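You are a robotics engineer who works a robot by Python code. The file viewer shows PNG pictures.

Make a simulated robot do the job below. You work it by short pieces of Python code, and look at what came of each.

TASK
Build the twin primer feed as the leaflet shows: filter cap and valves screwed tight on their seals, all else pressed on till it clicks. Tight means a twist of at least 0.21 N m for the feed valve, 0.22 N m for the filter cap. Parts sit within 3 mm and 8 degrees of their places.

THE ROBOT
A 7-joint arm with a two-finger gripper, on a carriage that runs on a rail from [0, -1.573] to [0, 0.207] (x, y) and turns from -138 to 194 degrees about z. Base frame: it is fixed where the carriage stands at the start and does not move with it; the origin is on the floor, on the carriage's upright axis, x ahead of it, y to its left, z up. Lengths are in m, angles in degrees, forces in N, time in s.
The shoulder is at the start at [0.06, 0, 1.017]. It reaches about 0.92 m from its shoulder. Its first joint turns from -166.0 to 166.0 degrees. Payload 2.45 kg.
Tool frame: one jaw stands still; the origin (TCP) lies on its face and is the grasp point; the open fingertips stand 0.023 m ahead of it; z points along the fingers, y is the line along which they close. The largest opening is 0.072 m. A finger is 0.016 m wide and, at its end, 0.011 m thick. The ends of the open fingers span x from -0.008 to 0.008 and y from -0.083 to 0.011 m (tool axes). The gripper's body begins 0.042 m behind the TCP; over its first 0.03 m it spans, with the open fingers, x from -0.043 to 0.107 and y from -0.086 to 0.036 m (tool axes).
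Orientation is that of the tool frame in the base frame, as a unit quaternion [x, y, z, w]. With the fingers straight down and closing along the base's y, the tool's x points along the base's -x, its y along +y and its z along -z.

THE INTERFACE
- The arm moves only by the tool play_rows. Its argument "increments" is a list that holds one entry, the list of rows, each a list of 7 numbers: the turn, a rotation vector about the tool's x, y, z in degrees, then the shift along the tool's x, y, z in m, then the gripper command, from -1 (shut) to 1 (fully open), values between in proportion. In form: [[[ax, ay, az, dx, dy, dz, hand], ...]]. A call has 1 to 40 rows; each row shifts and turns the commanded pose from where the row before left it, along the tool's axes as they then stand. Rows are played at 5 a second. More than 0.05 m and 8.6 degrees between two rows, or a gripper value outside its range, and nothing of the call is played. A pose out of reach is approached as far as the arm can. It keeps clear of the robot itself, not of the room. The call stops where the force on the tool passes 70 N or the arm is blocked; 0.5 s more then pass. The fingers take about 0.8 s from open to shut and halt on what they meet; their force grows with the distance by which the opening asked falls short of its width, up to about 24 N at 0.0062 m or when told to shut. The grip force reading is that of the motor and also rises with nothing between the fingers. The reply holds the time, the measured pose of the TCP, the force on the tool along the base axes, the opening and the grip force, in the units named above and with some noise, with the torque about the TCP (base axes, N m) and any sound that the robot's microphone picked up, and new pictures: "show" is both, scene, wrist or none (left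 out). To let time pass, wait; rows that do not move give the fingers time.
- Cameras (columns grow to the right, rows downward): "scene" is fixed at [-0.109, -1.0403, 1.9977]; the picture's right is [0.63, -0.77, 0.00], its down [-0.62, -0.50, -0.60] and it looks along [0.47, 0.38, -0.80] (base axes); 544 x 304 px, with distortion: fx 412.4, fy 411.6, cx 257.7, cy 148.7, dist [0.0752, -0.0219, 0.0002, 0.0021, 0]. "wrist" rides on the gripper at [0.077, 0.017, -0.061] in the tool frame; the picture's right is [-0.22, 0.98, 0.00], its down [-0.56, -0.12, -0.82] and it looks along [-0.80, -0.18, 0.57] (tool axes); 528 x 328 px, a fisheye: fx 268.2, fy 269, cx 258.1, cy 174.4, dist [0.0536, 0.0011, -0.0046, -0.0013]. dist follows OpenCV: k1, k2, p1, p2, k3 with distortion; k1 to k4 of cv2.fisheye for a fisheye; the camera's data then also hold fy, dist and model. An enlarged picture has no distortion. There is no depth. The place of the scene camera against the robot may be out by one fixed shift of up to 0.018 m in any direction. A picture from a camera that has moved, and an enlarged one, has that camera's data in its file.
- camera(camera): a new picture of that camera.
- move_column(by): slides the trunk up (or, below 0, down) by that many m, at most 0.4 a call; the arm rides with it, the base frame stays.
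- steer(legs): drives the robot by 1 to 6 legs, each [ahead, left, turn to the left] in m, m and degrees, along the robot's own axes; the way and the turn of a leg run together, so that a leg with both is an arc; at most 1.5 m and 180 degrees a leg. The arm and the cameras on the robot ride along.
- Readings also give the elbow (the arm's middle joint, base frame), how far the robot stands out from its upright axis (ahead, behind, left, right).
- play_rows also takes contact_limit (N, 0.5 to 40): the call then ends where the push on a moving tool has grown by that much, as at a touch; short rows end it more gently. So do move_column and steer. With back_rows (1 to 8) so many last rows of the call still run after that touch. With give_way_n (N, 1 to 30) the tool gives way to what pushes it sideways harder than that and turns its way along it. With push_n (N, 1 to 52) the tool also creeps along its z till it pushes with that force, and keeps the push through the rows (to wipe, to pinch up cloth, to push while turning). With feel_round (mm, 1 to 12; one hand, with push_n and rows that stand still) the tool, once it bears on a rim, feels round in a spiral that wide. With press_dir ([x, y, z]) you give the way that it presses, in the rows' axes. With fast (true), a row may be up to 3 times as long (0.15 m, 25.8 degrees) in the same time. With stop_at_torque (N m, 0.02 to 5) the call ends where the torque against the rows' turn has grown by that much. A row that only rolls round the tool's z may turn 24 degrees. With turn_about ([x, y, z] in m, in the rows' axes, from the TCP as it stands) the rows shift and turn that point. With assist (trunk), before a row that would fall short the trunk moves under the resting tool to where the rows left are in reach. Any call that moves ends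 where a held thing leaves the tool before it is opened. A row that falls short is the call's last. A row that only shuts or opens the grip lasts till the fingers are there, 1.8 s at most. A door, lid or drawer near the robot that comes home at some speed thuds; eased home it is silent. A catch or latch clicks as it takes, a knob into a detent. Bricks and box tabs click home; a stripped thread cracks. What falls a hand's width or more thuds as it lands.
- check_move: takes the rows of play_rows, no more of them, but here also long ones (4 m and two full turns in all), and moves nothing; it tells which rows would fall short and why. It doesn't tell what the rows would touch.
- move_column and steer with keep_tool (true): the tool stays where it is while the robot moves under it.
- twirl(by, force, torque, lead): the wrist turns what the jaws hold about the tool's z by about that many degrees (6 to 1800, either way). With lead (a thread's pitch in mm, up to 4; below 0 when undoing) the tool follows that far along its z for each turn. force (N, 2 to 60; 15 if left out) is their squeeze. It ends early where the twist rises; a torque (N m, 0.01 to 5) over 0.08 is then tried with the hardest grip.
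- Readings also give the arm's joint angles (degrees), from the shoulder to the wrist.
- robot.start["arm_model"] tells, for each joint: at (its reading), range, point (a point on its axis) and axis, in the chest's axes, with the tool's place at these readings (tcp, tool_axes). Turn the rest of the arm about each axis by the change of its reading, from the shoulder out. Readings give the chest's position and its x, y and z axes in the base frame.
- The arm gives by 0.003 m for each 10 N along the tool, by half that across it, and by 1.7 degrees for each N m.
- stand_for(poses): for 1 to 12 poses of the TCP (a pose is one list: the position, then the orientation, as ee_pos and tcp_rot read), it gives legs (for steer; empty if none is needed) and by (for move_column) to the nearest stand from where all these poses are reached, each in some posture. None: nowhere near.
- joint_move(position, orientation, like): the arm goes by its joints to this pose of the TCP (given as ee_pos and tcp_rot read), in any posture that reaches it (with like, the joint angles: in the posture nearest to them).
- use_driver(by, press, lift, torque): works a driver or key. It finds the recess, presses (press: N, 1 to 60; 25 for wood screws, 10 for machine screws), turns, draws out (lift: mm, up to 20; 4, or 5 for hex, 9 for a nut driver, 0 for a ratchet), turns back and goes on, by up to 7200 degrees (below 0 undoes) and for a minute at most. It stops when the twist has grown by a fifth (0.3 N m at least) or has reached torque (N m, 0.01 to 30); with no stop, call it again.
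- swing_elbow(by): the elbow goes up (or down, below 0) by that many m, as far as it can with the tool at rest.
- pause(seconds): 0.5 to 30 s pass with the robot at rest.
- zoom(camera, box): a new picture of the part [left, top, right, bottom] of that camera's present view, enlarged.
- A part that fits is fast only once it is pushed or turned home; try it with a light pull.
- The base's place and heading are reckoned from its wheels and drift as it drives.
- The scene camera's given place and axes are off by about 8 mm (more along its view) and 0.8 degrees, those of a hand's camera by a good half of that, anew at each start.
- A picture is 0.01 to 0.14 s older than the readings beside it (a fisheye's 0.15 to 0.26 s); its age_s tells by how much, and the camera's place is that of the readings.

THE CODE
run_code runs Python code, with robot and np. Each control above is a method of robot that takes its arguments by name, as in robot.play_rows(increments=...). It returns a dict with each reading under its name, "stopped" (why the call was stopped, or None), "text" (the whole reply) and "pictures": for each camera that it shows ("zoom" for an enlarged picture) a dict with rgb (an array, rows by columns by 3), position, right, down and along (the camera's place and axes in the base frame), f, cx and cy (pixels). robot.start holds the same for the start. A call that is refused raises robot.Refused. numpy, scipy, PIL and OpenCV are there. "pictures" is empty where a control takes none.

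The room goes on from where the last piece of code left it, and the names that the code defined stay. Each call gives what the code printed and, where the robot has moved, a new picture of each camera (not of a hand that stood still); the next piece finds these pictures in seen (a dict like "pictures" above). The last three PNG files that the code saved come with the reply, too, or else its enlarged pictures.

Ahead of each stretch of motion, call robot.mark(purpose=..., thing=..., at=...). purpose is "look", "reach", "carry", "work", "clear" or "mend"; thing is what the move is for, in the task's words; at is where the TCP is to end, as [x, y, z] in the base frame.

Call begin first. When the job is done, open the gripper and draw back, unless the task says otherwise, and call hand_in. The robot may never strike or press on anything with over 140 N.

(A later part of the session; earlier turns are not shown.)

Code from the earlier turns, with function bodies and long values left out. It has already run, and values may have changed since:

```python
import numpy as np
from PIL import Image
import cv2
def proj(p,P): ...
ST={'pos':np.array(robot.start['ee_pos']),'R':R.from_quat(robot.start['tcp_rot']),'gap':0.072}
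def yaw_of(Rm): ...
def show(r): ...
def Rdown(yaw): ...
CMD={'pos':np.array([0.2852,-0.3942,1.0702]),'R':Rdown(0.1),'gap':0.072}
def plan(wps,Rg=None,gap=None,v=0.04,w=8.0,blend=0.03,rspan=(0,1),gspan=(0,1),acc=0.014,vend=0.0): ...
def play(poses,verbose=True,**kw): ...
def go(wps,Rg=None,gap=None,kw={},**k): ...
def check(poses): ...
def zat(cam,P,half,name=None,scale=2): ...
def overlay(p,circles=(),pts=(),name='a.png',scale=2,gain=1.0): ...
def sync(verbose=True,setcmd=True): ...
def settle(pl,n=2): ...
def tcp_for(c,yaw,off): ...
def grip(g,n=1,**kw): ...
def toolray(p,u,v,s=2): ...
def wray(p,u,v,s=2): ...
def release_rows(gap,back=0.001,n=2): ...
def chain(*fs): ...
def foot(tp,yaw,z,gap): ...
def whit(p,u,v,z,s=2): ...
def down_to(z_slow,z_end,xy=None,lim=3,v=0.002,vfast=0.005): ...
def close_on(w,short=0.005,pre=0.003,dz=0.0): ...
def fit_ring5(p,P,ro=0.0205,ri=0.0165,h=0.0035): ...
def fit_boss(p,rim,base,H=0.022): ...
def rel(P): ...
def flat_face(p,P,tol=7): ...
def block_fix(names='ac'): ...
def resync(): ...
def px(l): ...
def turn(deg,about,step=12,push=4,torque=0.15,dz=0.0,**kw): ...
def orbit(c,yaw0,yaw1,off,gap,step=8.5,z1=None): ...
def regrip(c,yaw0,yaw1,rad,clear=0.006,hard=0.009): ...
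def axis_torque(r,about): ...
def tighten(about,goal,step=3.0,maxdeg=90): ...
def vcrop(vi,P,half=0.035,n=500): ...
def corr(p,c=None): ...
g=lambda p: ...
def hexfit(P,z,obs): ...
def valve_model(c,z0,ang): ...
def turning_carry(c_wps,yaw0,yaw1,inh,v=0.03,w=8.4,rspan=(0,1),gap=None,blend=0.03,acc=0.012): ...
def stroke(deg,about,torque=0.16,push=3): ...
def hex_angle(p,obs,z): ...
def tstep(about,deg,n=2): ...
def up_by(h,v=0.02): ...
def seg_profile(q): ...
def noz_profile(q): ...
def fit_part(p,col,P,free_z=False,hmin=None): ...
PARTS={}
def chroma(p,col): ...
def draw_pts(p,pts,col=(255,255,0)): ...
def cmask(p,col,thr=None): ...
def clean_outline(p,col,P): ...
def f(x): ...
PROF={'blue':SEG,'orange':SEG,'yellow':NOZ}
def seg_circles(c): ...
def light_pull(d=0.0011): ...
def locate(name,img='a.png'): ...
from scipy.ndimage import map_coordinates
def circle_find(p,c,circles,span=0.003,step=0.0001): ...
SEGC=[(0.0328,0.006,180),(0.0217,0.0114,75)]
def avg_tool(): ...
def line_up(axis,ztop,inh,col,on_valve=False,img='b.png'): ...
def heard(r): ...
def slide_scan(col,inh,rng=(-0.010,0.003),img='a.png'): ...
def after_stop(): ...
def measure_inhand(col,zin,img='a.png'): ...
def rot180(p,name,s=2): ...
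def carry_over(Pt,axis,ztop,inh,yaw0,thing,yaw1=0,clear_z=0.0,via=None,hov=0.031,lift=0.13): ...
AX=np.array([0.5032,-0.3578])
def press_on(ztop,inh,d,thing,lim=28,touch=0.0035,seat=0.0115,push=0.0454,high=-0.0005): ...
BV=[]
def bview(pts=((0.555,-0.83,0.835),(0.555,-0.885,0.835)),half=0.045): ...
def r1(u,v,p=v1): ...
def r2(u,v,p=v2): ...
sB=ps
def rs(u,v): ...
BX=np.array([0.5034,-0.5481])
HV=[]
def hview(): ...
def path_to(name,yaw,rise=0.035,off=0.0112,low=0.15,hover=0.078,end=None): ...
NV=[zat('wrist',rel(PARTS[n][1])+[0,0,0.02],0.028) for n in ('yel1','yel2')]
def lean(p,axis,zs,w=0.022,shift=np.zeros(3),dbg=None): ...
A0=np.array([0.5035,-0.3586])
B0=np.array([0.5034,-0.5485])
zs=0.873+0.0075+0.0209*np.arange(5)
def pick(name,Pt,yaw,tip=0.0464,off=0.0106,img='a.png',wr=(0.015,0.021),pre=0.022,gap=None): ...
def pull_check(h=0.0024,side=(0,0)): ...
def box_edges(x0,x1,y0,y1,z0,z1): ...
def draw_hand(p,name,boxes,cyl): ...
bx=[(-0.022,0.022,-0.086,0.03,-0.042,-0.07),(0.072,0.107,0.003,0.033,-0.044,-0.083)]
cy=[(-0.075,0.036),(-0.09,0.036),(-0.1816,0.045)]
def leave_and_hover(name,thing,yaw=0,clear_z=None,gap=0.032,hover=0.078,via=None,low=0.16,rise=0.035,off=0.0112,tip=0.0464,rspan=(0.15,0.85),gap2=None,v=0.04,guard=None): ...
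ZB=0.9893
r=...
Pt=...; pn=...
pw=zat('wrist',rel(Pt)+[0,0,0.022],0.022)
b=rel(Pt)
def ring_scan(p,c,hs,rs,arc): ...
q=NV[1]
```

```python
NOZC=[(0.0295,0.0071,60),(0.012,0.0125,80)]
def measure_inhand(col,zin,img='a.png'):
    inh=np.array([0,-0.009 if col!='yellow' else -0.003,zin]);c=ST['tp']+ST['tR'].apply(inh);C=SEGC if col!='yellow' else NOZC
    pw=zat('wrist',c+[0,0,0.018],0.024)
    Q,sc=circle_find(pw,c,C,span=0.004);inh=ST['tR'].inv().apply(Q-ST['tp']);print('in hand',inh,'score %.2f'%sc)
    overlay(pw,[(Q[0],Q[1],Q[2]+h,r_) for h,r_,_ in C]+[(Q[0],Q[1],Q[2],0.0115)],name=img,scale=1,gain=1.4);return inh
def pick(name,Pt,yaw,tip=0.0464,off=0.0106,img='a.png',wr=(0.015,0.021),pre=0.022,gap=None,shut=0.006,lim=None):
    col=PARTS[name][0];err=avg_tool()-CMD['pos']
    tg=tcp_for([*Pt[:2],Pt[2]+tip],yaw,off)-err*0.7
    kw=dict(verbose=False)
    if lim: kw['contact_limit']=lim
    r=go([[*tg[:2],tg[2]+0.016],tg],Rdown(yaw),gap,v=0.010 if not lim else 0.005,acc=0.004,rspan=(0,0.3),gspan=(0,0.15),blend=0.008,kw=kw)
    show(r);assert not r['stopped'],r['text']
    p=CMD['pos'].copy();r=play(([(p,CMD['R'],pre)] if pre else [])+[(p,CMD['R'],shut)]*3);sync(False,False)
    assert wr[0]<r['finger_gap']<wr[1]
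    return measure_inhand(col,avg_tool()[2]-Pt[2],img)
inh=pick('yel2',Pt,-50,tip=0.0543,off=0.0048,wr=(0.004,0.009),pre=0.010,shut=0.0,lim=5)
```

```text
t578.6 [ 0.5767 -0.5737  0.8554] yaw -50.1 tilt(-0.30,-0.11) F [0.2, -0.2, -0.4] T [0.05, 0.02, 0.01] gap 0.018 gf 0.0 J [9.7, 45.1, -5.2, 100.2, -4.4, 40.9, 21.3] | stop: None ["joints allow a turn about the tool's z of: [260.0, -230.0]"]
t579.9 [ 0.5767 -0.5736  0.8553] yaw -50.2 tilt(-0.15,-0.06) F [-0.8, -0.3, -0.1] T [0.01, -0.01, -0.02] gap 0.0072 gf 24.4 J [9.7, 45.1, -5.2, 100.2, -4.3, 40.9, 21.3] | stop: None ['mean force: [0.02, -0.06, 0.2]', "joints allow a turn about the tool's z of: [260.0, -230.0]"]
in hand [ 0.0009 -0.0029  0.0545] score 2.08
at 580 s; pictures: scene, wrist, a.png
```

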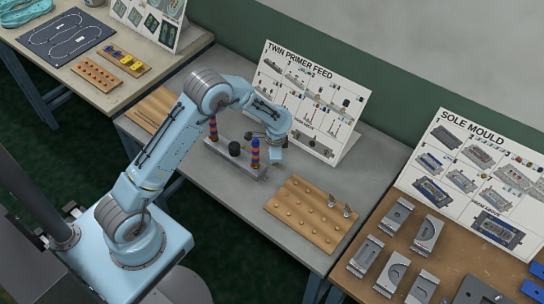

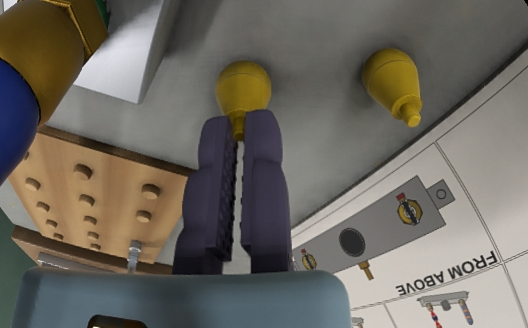

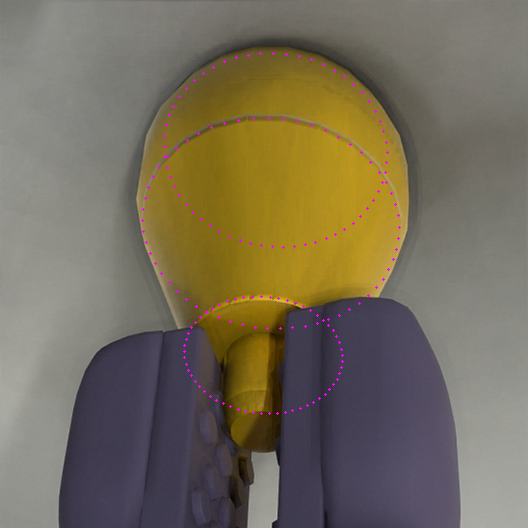

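```python
carry_over(Pt,BX,ZB,inh,-50,'yellow nozzle',yaw1=-50,hov=0.030,lift=0.30)
d,inh=line_up(BX,ZB,inh,'yellow')
def both_lean(ax,k,zc=0.935):
    pa=zat('scene',[*ax,zc],0.085);n1,o1=lean(pa,ax,zs[:k]);print('scene',n1);print(np.round(o1.T,3))
    sh=(ST['tp']-ST['pos'])/2
    pw=zat('wrist',[*ax,zc+0.01],0.045);n2,o2=lean(pw,ax,zs[:k],shift=sh);print('wrist',n2);print(np.round(o2.T,3));return pa,pw
pa,pw=both_lean(B0,5)
Image.fromarray(pa['rgb']).resize((1088,608),Image.LANCZOS).save('c.png')
```

```text
t582.6 [ 0.5053 -0.5485  1.073 ] yaw -50.2 tilt(0.06,-0.15) F [-0.3, -0.1, -0.1] T [0.02, 0.03, 0.02] gap 0.0072 gf 23.6 J [5.7, 17.9, -8.3, 104.4, -15.7, 67.9, 16.5] | stop: None ['mean force: [-0.36, 0.23, -0.21]', "joints allow a turn about the tool's z of: [270.0, -220.0]"]
in hand [ 0.0008 -0.0027  0.0545] score 2.19
ball (true frame) [ 0.5023 -0.5484  0.9565] score 1.84 move mm [-0.3  0.8] by readings [0.8 1.1]
scene [ 0.6326 -0.7745]
[[ 0.88   0.901  0.922  0.943  0.964]
 [-0.75  -0.825 -0.675 -0.3   -0.125]
 [26.25  26.55  26.25  26.5   26.15 ]]
wrist [-0.9216 -0.3882]
[[ 0.88   0.901  0.922  0.943  0.964]
 [ 0.45   0.6    0.7    0.675  0.8  ]
 [27.    26.35  25.65  27.15  26.9  ]]
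at 583 s; pictures: scene, wrist, b.png, c.png
```

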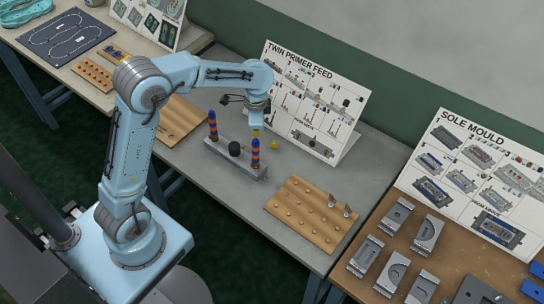

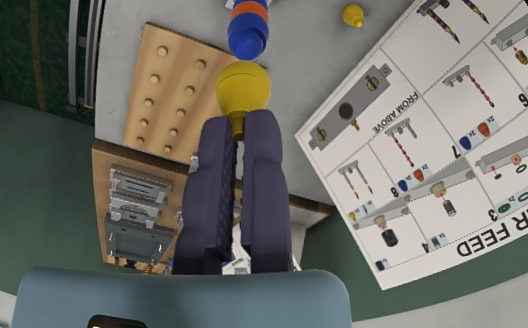

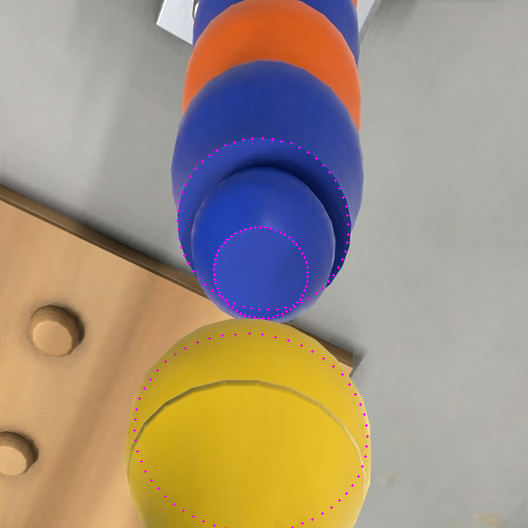

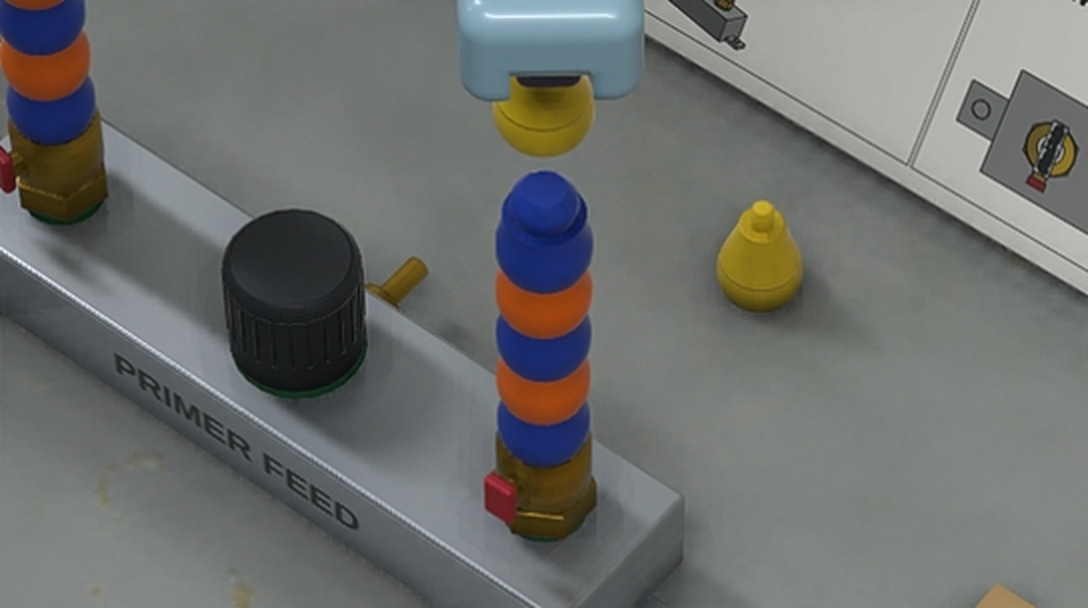

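```python
r=press_on(ZB,inh,np.array([0.0,0.001]),'yellow nozzle',push=0.0524)
if r and heard(r):
    r=pull_check(0.0024,(0,0.0005));sync(False,False)
zs=0.873+0.0075+0.0209*np.arange(6)
pa,pw=both_lean(B0,6,0.945)
Image.fromarray(pa['rgb']).resize((1088,608),Image.LANCZOS).save('a.png');Image.fromarray(pw['rgb']).save('b.png')
```

```text
t585.5 [ 0.5051 -0.5481  1.0392] yaw -50.2 tilt(0.06,-0.15) F [-0.7, 0.9, -1.4] T [0.02, -0.04, -0.03] gap 0.0072 gf 23.9 J [5.8, 20.1, -8.2, 107.5, -13.2, 61.6, 18.1] | stop: stopped in row 5: the force on the tool changed by as much as was asked; the commanded pose now lies on the row's line, as far along as the tool got ["joints allow a turn about the tool's z of: [270.0, -230.0]", "stopped in row 5: the force on the tool changed by as much as was asked; the commanded pose now lies on the row's line, as far along as the tool got"]
bottom is -4.6 mm from the ball top
t588.6 [ 0.5055 -0.5481  1.0319] yaw -50.1 tilt(0.10,-0.05) F [-0.1, 0.5, 2.8] T [0.05, -0.06, 0.0] gap 0.0072 gf 24.1 J [5.8, 20.7, -8.2, 108.1, -12.4, 59.9, 18.4] | stop: stopped in row 12: the force on the tool changed by as much as was asked; the commanded pose now lies on the row's line, as far along as the tool got ["joints allow a turn about the tool's z of: [270.0, -230.0]", 'heard: snap', "stopped in row 12: the force on the tool changed by as much as was asked; the commanded pose now lies on the row's line, as far along as the tool got"]
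pressed: TCP is 1.7 mm from its seated height ['heard: snap']
pull [0.77, -0.59, -5.88] rose mm -0.4 [] None at [0.506, -0.5469, 1.0315] cmd-ee mm [0.2 1.4 2.8]
scene [ 0.6326 -0.7745]
[[ 0.88   0.901  0.922  0.943  0.964  0.985]
 [-0.8   -0.725 -0.625 -0.7   -0.525  1.475]
 [26.    26.65  26.35  26.6   26.2   21.05 ]]
wrist [-0.9267 -0.3759]
[[ 0.88   0.901  0.922  0.943  0.964  0.985]
 [-0.125 -0.05   0.95   0.025  0.025  0.025]
 [24.7   27.1   24.8   27.05  27.05  27.1  ]]
at 590 s; pictures: scene, wrist, a.png, b.png
```

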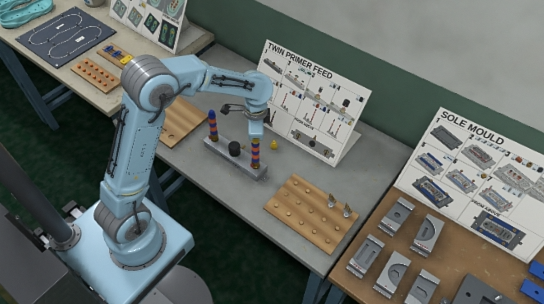

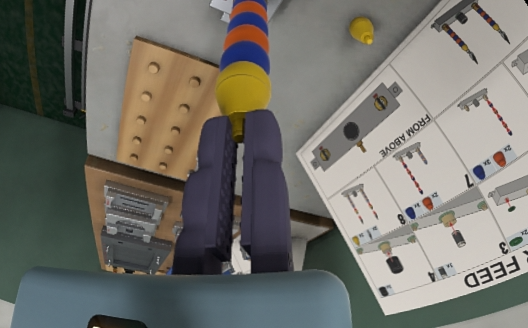

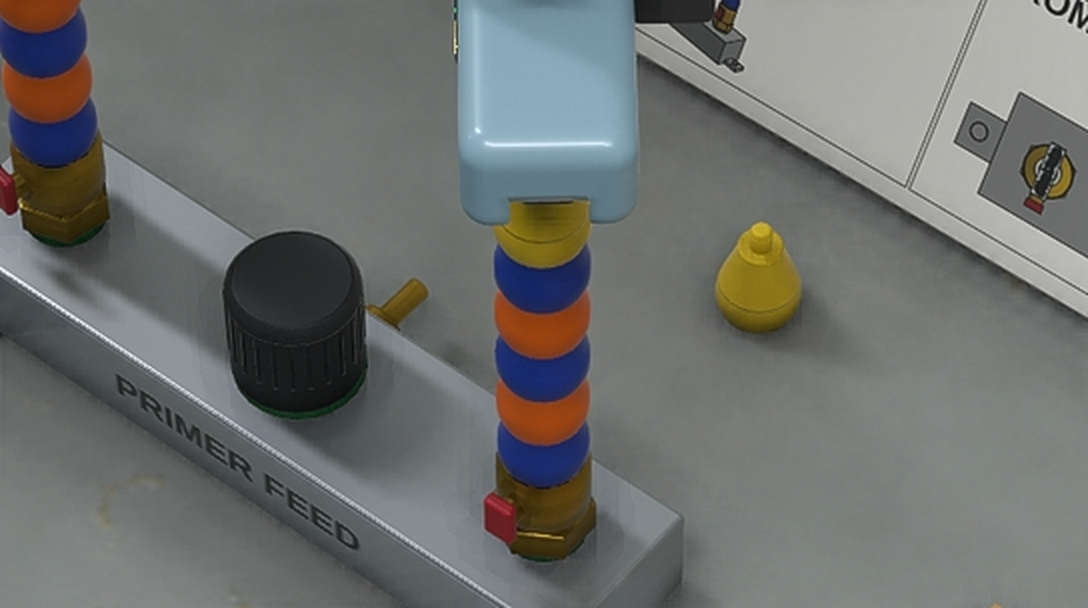

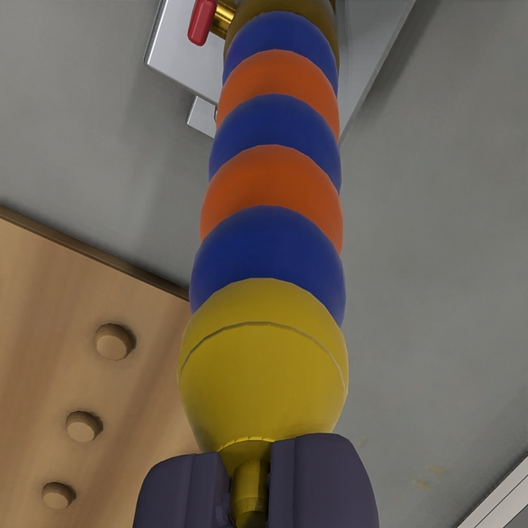

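```python
r=leave_and_hover('yel1','yellow nozzle',yaw=-50,gap=0.018,hover=0.087,low=0.30,rise=0.026,off=0.0052,tip=0.0545)
Pt,e=locate('yel1')
zat('scene',[0.57,-0.54,0.93],0.12,'b.png',2);
```

```text
t593.8 [ 0.635  -0.5316  0.886 ] yaw -50.3 tilt(0.15,0.06) F [0.0, -1.1, -0.1] T [-0.03, -0.02, 0.03] gap 0.0181 gf 0.1 J [4.1, 47.0, -6.1, 87.9, -7.8, 52.9, 23.7] | stop: None ['mean force: [0.41, 0.07, 0.1]', "joints allow a turn about the tool's z of: [250.0, -230.0]"]
tool [ 0.6342 -0.5308  0.8877] minus cmd mm [-1.3  -1.62  0.69] rot err [-0.2   0.08 -0.18] yaw -50.18
yel1 at [ 0.6309 -0.5315  0.8   ] vs scene mm [-0.6  1. ] res 0.00007 253
at 594 s; pictures: scene, wrist, a.png, b.png
```

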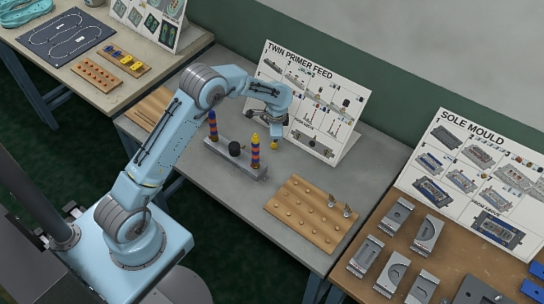

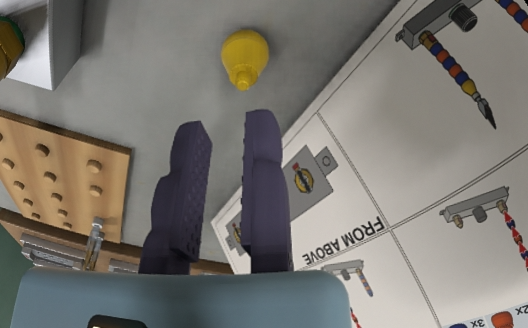

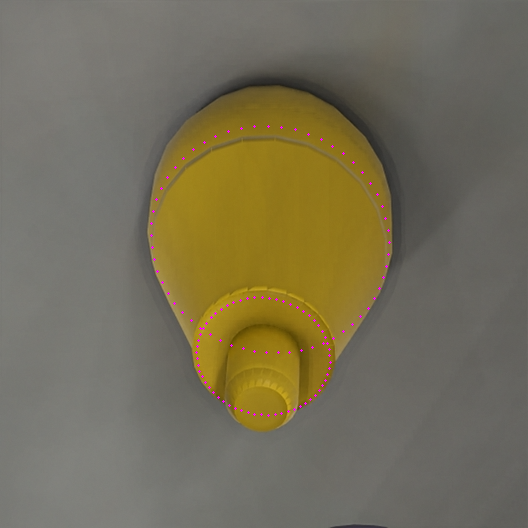

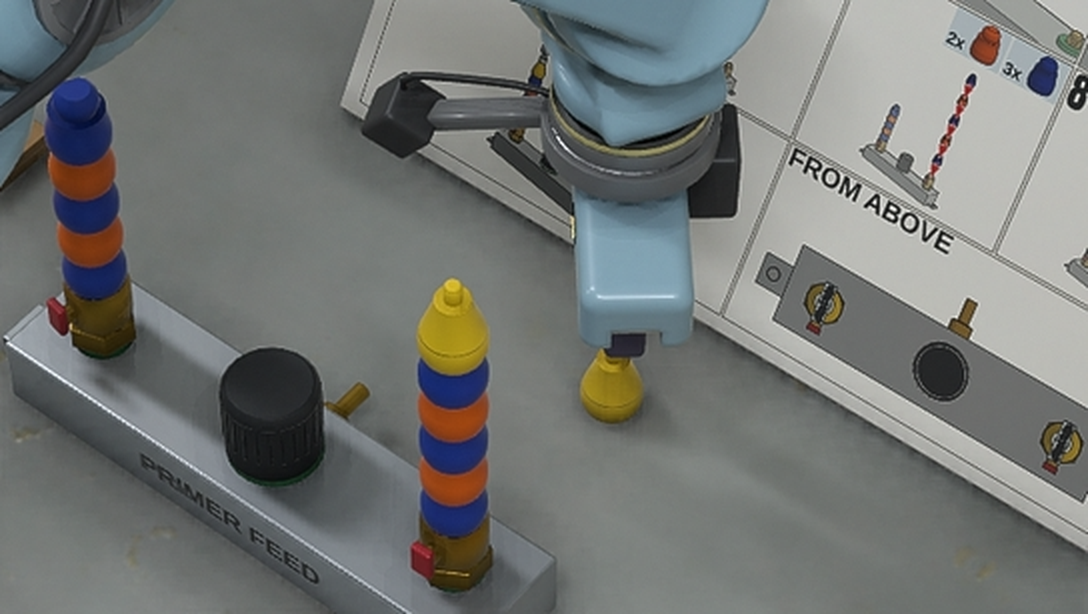

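```python
inh=pick('yel1',Pt,-50,tip=0.0543,off=0.0048,wr=(0.004,0.009),pre=0.010,shut=0.0)
ZA=0.9893
carry_over(Pt,AX,ZA,inh,-50,'yellow nozzle',yaw1=0,hov=0.030,lift=0.22)
d,inh=line_up(AX,ZA,inh,'yellow')
pa,pw=both_lean(A0,5)
pa=zat('scene',[*B0,0.945],0.085);n1,o1=lean(pa,B0,zs[:6]);print('B scene',n1);print(np.round(o1.T,3))
```

```text
t595.1 [ 0.6349 -0.5289  0.8538] yaw -50.1 tilt(0.10,-0.05) F [0.2, -0.4, 0.1] T [0.0, -0.01, -0.02] gap 0.0181 gf 0.0 J [4.1, 50.0, -5.8, 88.5, -6.2, 48.7, 24.8] | stop: None ["joints allow a turn about the tool's z of: [240.0, -230.0]"]
t596.5 [ 0.6348 -0.5289  0.8539] yaw -50.1 tilt(0.10,-0.05) F [0.6, -0.3, 0.7] T [0.0, -0.02, 0.02] gap 0.0073 gf 23.6 J [4.1, 50.0, -5.8, 88.5, -6.2, 48.7, 24.8] | stop: None ['mean force: [0.08, 0.15, 0.05]', "joints allow a turn about the tool's z of: [240.0, -230.0]"]
in hand [ 0.0008 -0.0027  0.0544] score 2.16
t600.0 [ 0.5036 -0.3554  1.0722] yaw -0.1 tilt(0.11,-0.00) F [-0.8, -0.1, 1.0] T [0.02, -0.03, -0.01] gap 0.007 gf 24.2 J [-6.2, 17.6, 7.2, 104.7, -21.2, 67.9, -3.9] | stop: None ['mean force: [-0.16, 0.67, -0.16]', "joints allow a turn about the tool's z of: [300.0, -200.0]"]
in hand [ 0.0008 -0.0027  0.0544] score 2.11
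ball (true frame) [ 0.5042 -0.3584  0.9565] score 1.80 move mm [1.  0.7] by readings [0.  1.3]
scene [ 0.7464 -0.6655]
[[ 0.88   0.901  0.922  0.943  0.964]
 [-0.975 -0.825 -0.475 -0.575  0.35 ]
 [26.1   26.8   26.05  27.    25.85 ]]
wrist [-0.2998 -0.954 ]
[[ 0.88   0.901  0.922  0.943  0.964]
 [-1.15  -1.1   -0.975 -0.875 -0.7  ]
 [26.7   27.3   25.45  27.1   26.9  ]]
B scene [ 0.6326 -0.7745]
[[ 0.88   0.901  0.922  0.943  0.964  0.985]
 [-0.8   -0.725 -0.6   -0.675 -0.5   -0.225]
 [25.95  26.65  26.3   26.55  26.1   26.55 ]]
at 600 s; pictures: scene, wrist, a.png, b.png
```

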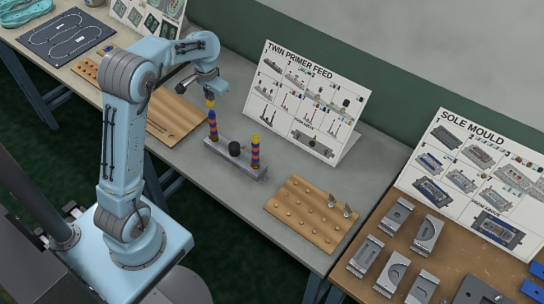

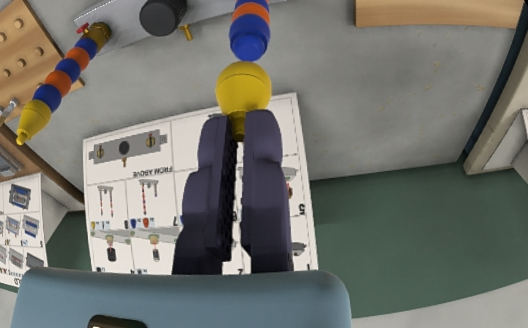

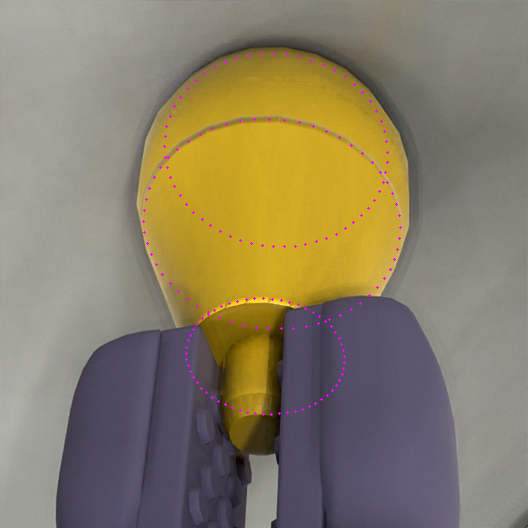

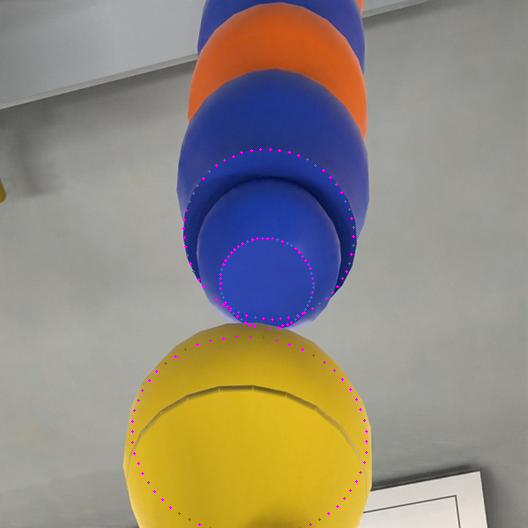

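```python
r=press_on(ZA,inh,np.array([0.0006,0.001]),'yellow nozzle',push=0.0535)
if r and heard(r):
    r=pull_check(0.0024,(-0.0008,0.0007));sync(False,False)
pa,pw=both_lean(A0,6,0.945)
Image.fromarray(pa['rgb']).resize((1088,608),Image.LANCZOS).save('a.png');Image.fromarray(pw['rgb']).save('b.png')
```

```text
t603.0 [ 0.5046 -0.3573  1.0389] yaw -0.1 tilt(0.11,-0.00) F [0.1, -0.1, -3.2] T [0.0, 0.0, -0.01] gap 0.007 gf 24.0 J [-6.5, 19.9, 7.0, 107.8, -19.6, 61.3, -1.3] | stop: stopped in row 5: the force on the tool changed by as much as was asked; the commanded pose now lies on the row's line, as far along as the tool got ["joints allow a turn about the tool's z of: [300.0, -200.0]", "stopped in row 5: the force on the tool changed by as much as was asked; the commanded pose now lies on the row's line, as far along as the tool got"]
bottom is -4.8 mm from the ball top
t605.4 [ 0.5045 -0.3558  1.0315] yaw -0.0 tilt(0.46,0.00) F [-1.1, 1.2, 24.8] T [-0.03, 0.08, -0.01] gap 0.007 gf 24.0 J [-6.7, 20.7, 6.9, 108.5, -19.2, 59.3, -0.4] | stop: None ["joints allow a turn about the tool's z of: [300.0, -200.0]", 'heard: snap']
pressed: TCP is 0.2 mm from its seated height ['heard: snap']
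pull [0.03, -0.01, -11.43] rose mm 0.4 [] None at [0.5044, -0.3551, 1.0319] cmd-ee mm [-0.6  1.7  2. ]
scene [ 0.7464 -0.6655]
[[ 0.88   0.901  0.922  0.943  0.964  0.985]
 [-0.9   -1.    -0.825 -1.125 -0.6   -0.625]
 [26.2   26.55  26.15  27.05  26.    27.   ]]
wrist [-0.3214 -0.9469]
[[ 0.88   0.901  0.922  0.943  0.964  0.985]
 [-0.95  -0.975 -0.925 -0.975 -0.95  -0.975]
 [25.65  27.15  26.95  27.15  27.1   27.2  ]]
at 607 s; pictures: scene, wrist, a.png, b.png
```

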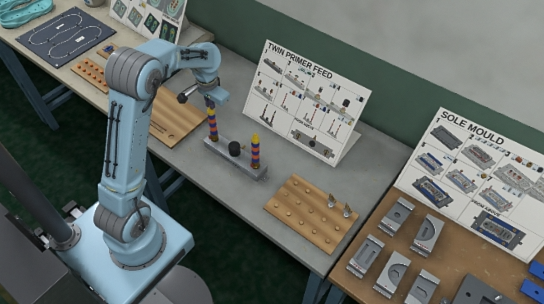

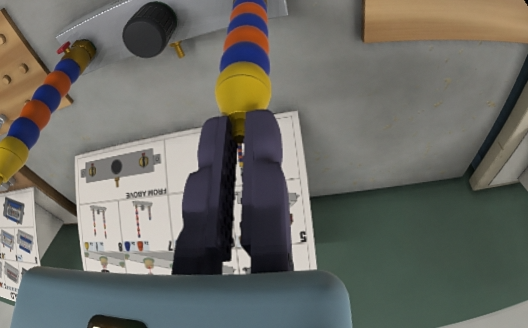

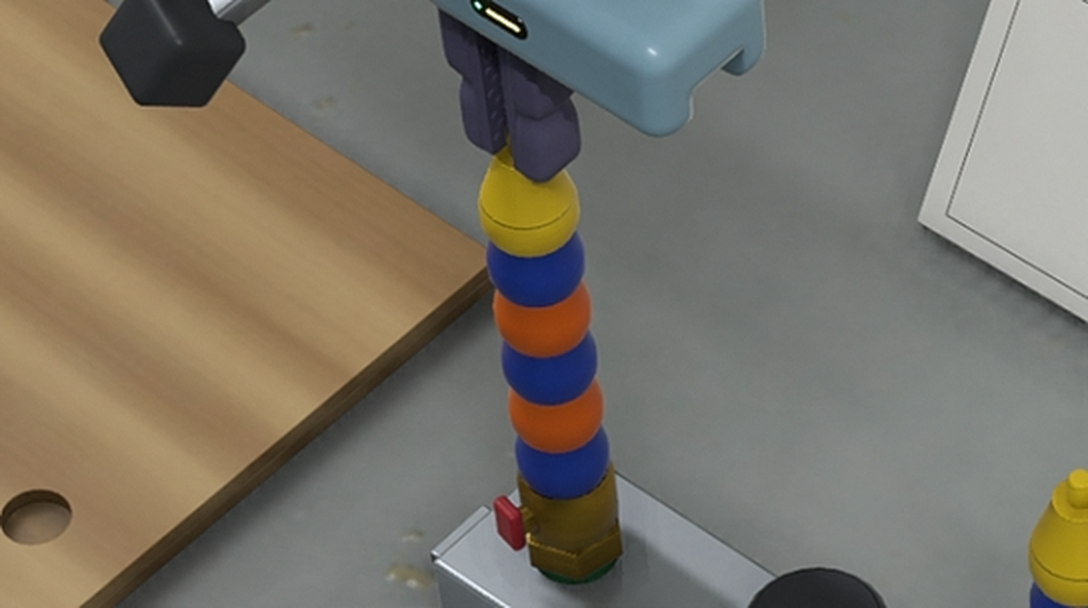

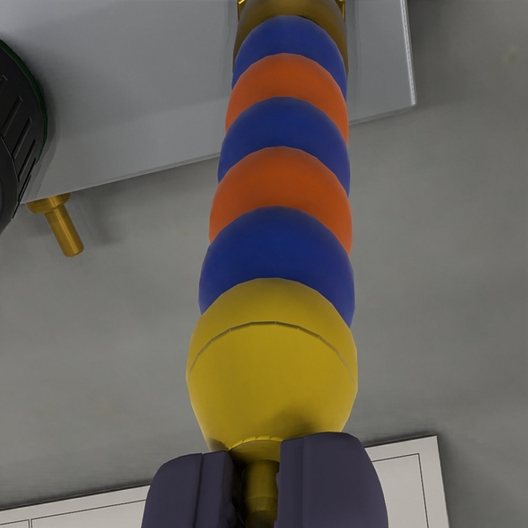

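```python
def side_view(p,x,yc,z0=0.800,z1=0.890,hw=0.022,res=0.0001):
    ys=np.arange(yc+hw,yc-hw,-res);zz=np.arange(z1,z0,-res);Y,Zz=np.meshgrid(ys,zz)
    P=np.stack([np.full(Y.size,x),Y.ravel(),Zz.ravel()],1)+p['shift'];uv=proj(corr(p),P)
    im=np.stack([map_coordinates(p['rgb'][...,k].astype(float),[uv[:,1],uv[:,0]],order=1) for k in range(3)],1).reshape(*Y.shape,3)
    im=np.clip(im*1.5,0,255).astype(np.uint8).copy()
    for z in np.arange(0.80,0.89,0.01):
        v=int((z1-z)/res);cv2.line(im,(0,v),(25,v),(255,0,255),1);cv2.putText(im,'%.2f'%z,(2,v-3),0,0.45,(255,0,255),1)
    cv2.line(im,(int(hw/res),0),(int(hw/res),im.shape[0]),(0,255,255),1)
    return im
print(len(BV))
Image.fromarray(np.hstack([side_view(BV[6][0],0.5467,-0.828),side_view(BV[6][1],0.545,-0.887),side_view(BV[3][1],0.545,-0.887)])).save('a.png')
# collar circles
for bi,c0 in enumerate([(0.5467,-0.828),(0.5446,-0.887)]):
    for z in (0.8165,0.8175,0.8185,0.8195):
        row=[]
        for vi in (0,1,3,4,6):
            p=BV[vi][bi]
            try:
                Q,sc=circle_find(p,np.array([*c0,z])+p['shift'],[(0,0.0075,120)],span=0.006,step=0.0002);row.append((*(Q-p['shift'])[:2],sc))
            except Exception as ex: row.append((np.nan,)*3)
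        Q,sc=circle_find(sB,np.array([*c0,z]),[(0,0.0075,120)],span=0.006,step=0.0002);row.append((*Q[:2],sc))
        print(bi,z,' | '.join('%.4f %.4f %.1f'%t for t in row))
```

```text
7
0 0.8165 0.5503 -0.8296 2.3 | 0.5475 -0.8300 2.3 | 0.5473 -0.8272 1.7 | 0.5493 -0.8284 1.7 | 0.5519 -0.8272 2.3 | 0.5421 -0.8304 1.5
0 0.8175 0.5481 -0.8288 2.0 | 0.5473 -0.8288 2.3 | 0.5459 -0.8272 1.7 | 0.5469 -0.8282 1.7 | 0.5497 -0.8278 2.1 | 0.5415 -0.8306 1.5
0 0.8185 0.5457 -0.8276 1.9 | 0.5473 -0.8280 2.4 | 0.5447 -0.8272 1.6 | 0.5447 -0.8282 1.6 | 0.5475 -0.8284 1.9 | 0.5409 -0.8308 1.6
0 0.8195 0.5437 -0.8268 1.9 | 0.5471 -0.8270 2.4 | 0.5433 -0.8272 1.6 | 0.5423 -0.8280 1.6 | 0.5455 -0.8290 1.8 | 0.5443 -0.8300 1.6
1 0.8165 0.5504 -0.8886 1.7 | 0.5500 -0.8922 2.1 | 0.5468 -0.8854 2.0 | 0.5488 -0.8864 2.2 | 0.5386 -0.8864 1.8 | 0.5458 -0.8874 1.5
1 0.8175 0.5486 -0.8874 1.7 | 0.5498 -0.8908 2.0 | 0.5454 -0.8850 1.9 | 0.5466 -0.8856 2.1 | 0.5498 -0.8860 2.3 | 0.5452 -0.8876 1.5
1 0.8185 0.5466 -0.8860 1.6 | 0.5498 -0.8894 2.0 | 0.5438 -0.8844 1.9 | 0.5442 -0.8848 2.1 | 0.5478 -0.8862 2.1 | 0.5448 -0.8878 1.5
1 0.8195 0.5446 -0.8846 1.6 | 0.5496 -0.8878 2.0 | 0.5424 -0.8840 1.9 | 0.5426 -0.8842 2.0 | 0.5456 -0.8862 2.0 | 0.5442 -0.8878 1.5
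at 607 s; pictures: a.png
```

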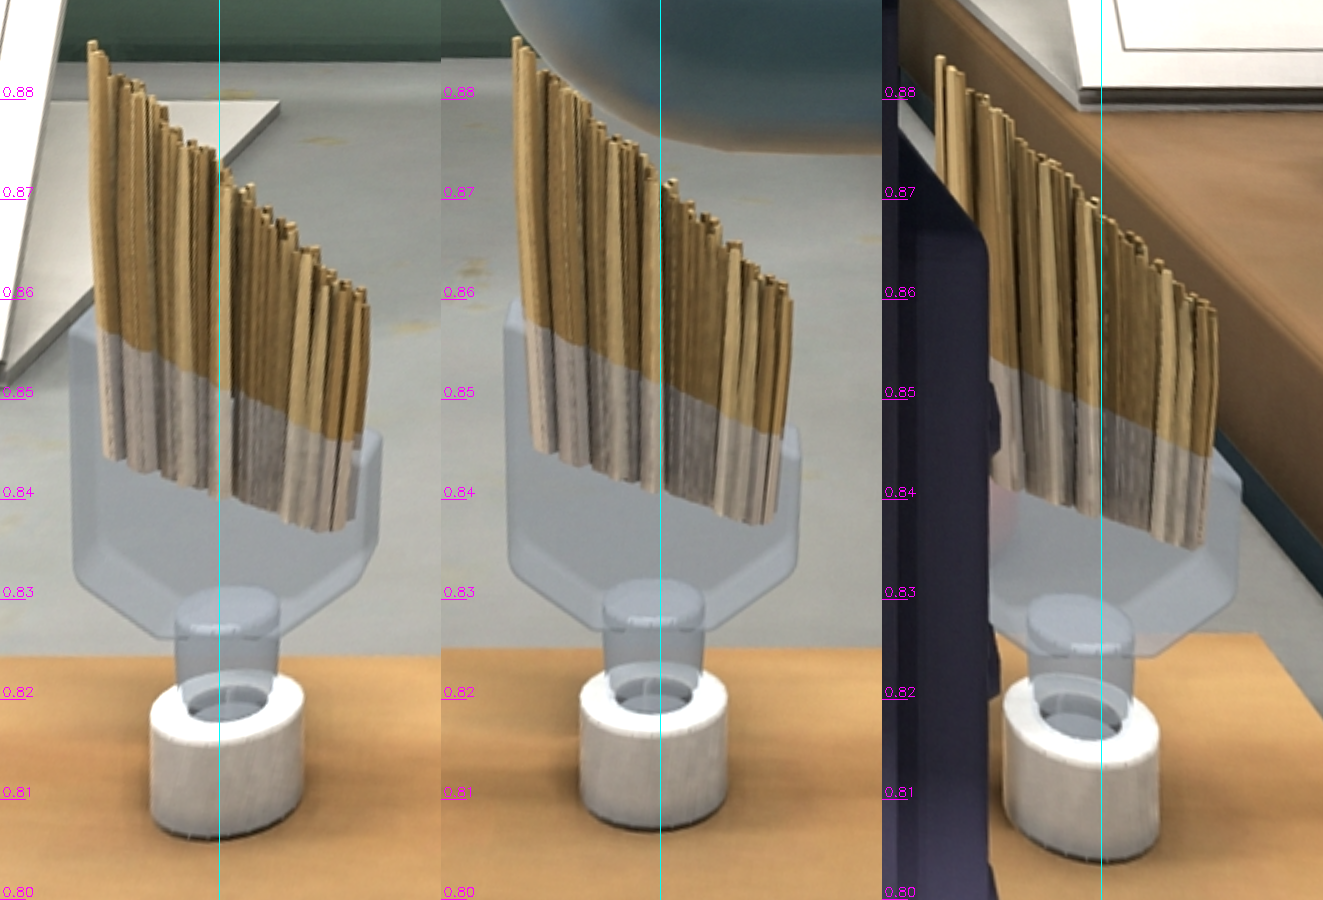

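```python
PARTS['br2']=('brush',np.array([0.5475,-0.8865,0.808]));PARTS['br1']=('brush',np.array([0.5473,-0.8285,0.808]))
P=PARTS['br2'][1];o=np.array([0,-0.009,0]);c=CMD['pos']+CMD['R'].apply(o);zc=c[2]+0.03
pl=turning_carry([[c[0],c[1],zc],[0.525,-0.62,zc],[*P[:2],0.955],[*P[:2],0.852]],0,90,o,rspan=(0.1,0.75),v=0.04,blend=0.022)
txt=check(pl);print(txt)
if txt.startswith('every'):
    r=leave_and_hover('br2','brush',yaw=90,gap=0.018,gap2=0.021,hover=0.112,low=0.147,rise=0.03,off=0.009,tip=0.0447,via=[[0.525,-0.62,zc]],rspan=(0.1,0.85))
    pw=zat('wrist',rel(P)+[0,0,0.02],0.035);b=rel(P)
    overlay(pw,[(b[0],b[1],b[2]+h,0.0075) for h in (0,0.0095)],name='a.png',scale=2,gain=1.4)
    pa=zat('scene',[*A0,0.945],0.085);n1,o1=lean(pa,A0,zs[:6]);print('A scene',n1);print(np.round(o1.T,3))
    zat('scene',P+[0,0,0.05],0.07,'b.png',2);
```

```text
every row is in reach
t613.0 [ 0.5354 -0.8884  0.921 ] yaw 89.7 tilt(-0.00,-0.16) F [-1.0, 0.3, 0.0] T [0.03, 0.01, -0.04] gap 0.0207 gf 0.1 J [49.3, 53.5, 13.5, 67.6, -32.1, 70.8, -144.1] | stop: None ['mean force: [0.16, -0.2, -0.43]', "joints allow a turn about the tool's z of: [360.0, -40.0]"]
tool [ 0.5363 -0.8889  0.9222] minus cmd mm [-2.19 -2.4   2.24] rot err [-0.01 -0.19 -0.3 ] yaw 89.70
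A scene [ 0.7464 -0.6655]
[[ 0.88   0.901  0.922  0.943  0.964  0.985]
 [-0.9   -0.925 -0.75  -1.025 -0.475 -0.5  ]
 [26.2   26.55  25.85  27.05  25.65  26.65 ]]
at 613 s; pictures: scene, wrist, a.png, b.png
```

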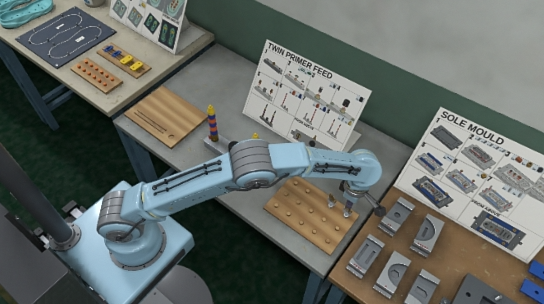

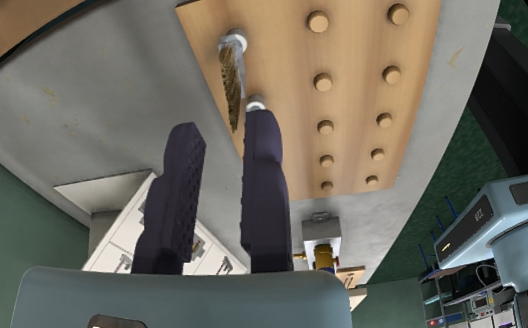

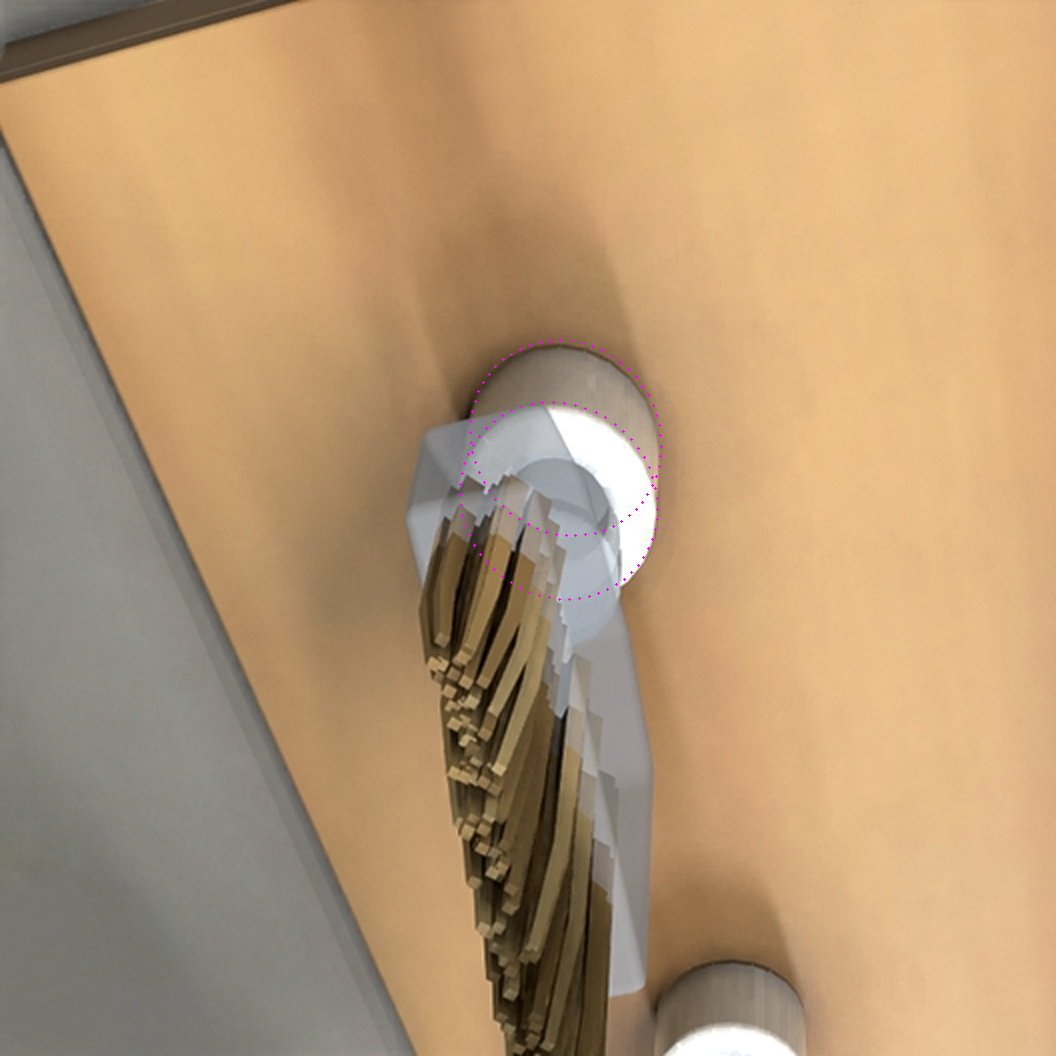

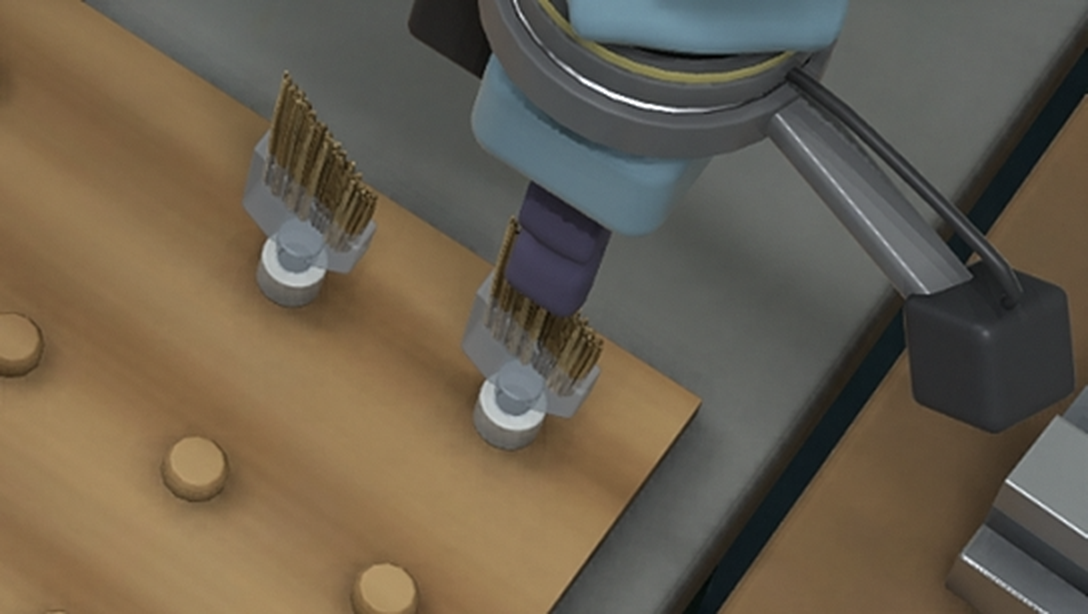

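```python
COLC=[(0.0,0.0075,75),(0.0095,0.0075,75)]
def find_collar(P,img='a.png',half=0.025):
    b=rel(P);pw=zat('wrist',b+[0,0,0.012],half);Q,sc=circle_find(pw,b,COLC,span=0.004)
    overlay(pw,[(Q[0],Q[1],Q[2]+h,r_) for h,r_,_ in COLC],name=img,scale=1,gain=1.3)
    il=ST['tR'].inv().apply(Q-ST['tp']);Pt=Q-(b-P);print('collar',Pt,'score %.2f'%sc,'in tool axes',il);return Pt,il
Pt,il=find_collar(P)
err=avg_tool()-CMD['pos'];tg=tcp_for([*Pt[:2],Pt[2]+0.0450],90,0.0075)-err*0.7
r=play(settle(plan([[*tg[:2],tg[2]+0.05],tg],Rdown(90),v=0.014,acc=0.005,blend=0.01),3));sync(True,False)
Pt2,il=find_collar(Pt)
zat('scene',P+[0,0,0.03],0.05,'b.png',2);
```

```text
collar [ 0.5478 -0.8861  0.808 ] score 2.20 in tool axes [-0.0026 -0.0116  0.1137]
t615.1 [ 0.5409 -0.8876  0.8542] yaw 89.7 tilt(-0.00,-0.16) F [0.5, -0.8, 0.5] T [0.0, -0.02, -0.02] gap 0.0207 gf 0.1 J [48.9, 59.0, 13.2, 68.6, -31.1, 63.0, -140.2] | stop: None ['mean force: [-0.24, -0.38, 0.18]', "joints allow a turn about the tool's z of: [360.0, -40.0]"]
tool [ 0.5392 -0.8861  0.8539] minus cmd mm [-2.93 -1.47  2.07] rot err [-0.08 -0.15 -0.27] yaw 89.73
collar [ 0.5476 -0.885   0.808 ] score 2.12 in tool axes [-0.0019 -0.0074  0.0461]
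at 615 s; pictures: scene, wrist, a.png, b.png
```

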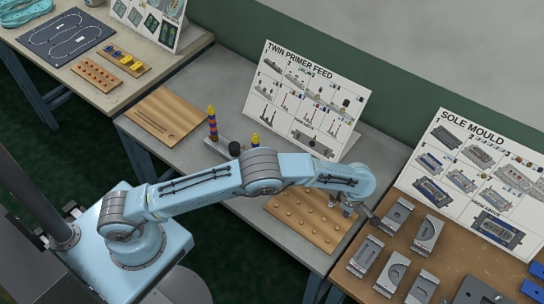

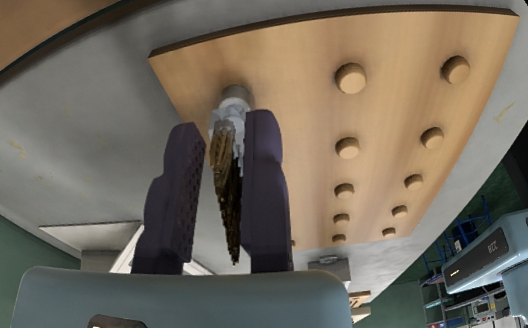

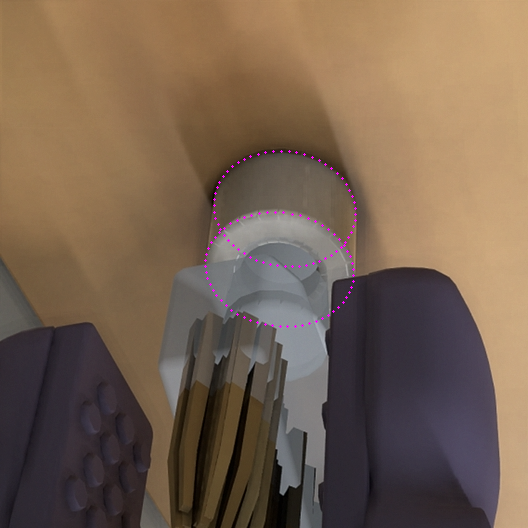

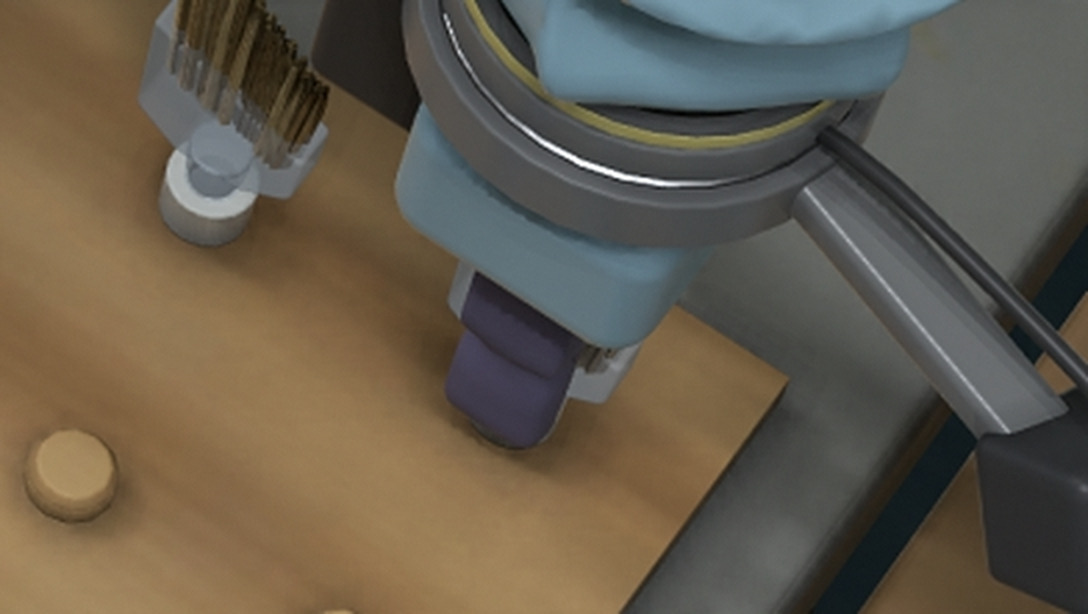

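```python
p0=CMD['pos'].copy();p=p0+CMD['R'].apply([-0.0014,-0.0027,0.0005])
r=play([((p0+p)/2,CMD['R'],0.018),(p,CMD['R'],0.014),(p,CMD['R'],0.011)]+[(p,CMD['R'],0.0)]*3);sync(True,False)
def brush_inhand(zin,img='a.png'):
    c=ST['tp']+ST['tR'].apply([0,-0.004,zin]);pw=zat('wrist',c+[0,0,0.012],0.022)
    Q,sc=circle_find(pw,c,COLC,span=0.004);inh=ST['tR'].inv().apply(Q-ST['tp']);print('in hand',inh,'score %.2f'%sc)
    overlay(pw,[(Q[0],Q[1],Q[2]+h,r_) for h,r_,_ in COLC],name=img,scale=2,gain=1.4);return inh
inh=brush_inhand(avg_tool()[2]-0.808)
```

```text
t616.9 [ 0.5434 -0.8862  0.8527] yaw 89.7 tilt(-0.00,-0.16) F [-1.1, 0.7, 0.3] T [0.0, -0.02, -0.01] gap 0.0081 gf 24.2 J [48.5, 59.2, 13.2, 68.4, -31.2, 63.0, -139.9] | stop: None ['mean force: [0.29, -0.02, 0.19]', "joints allow a turn about the tool's z of: [360.0, -40.0]"]
tool [ 0.5435 -0.8848  0.853 ] minus cmd mm [-1.38 -1.64  1.64] rot err [ 0.06 -0.1  -0.35] yaw 89.65
in hand [ 0.0011 -0.0037  0.0449] score 2.29
at 617 s; pictures: scene, wrist, a.png
```

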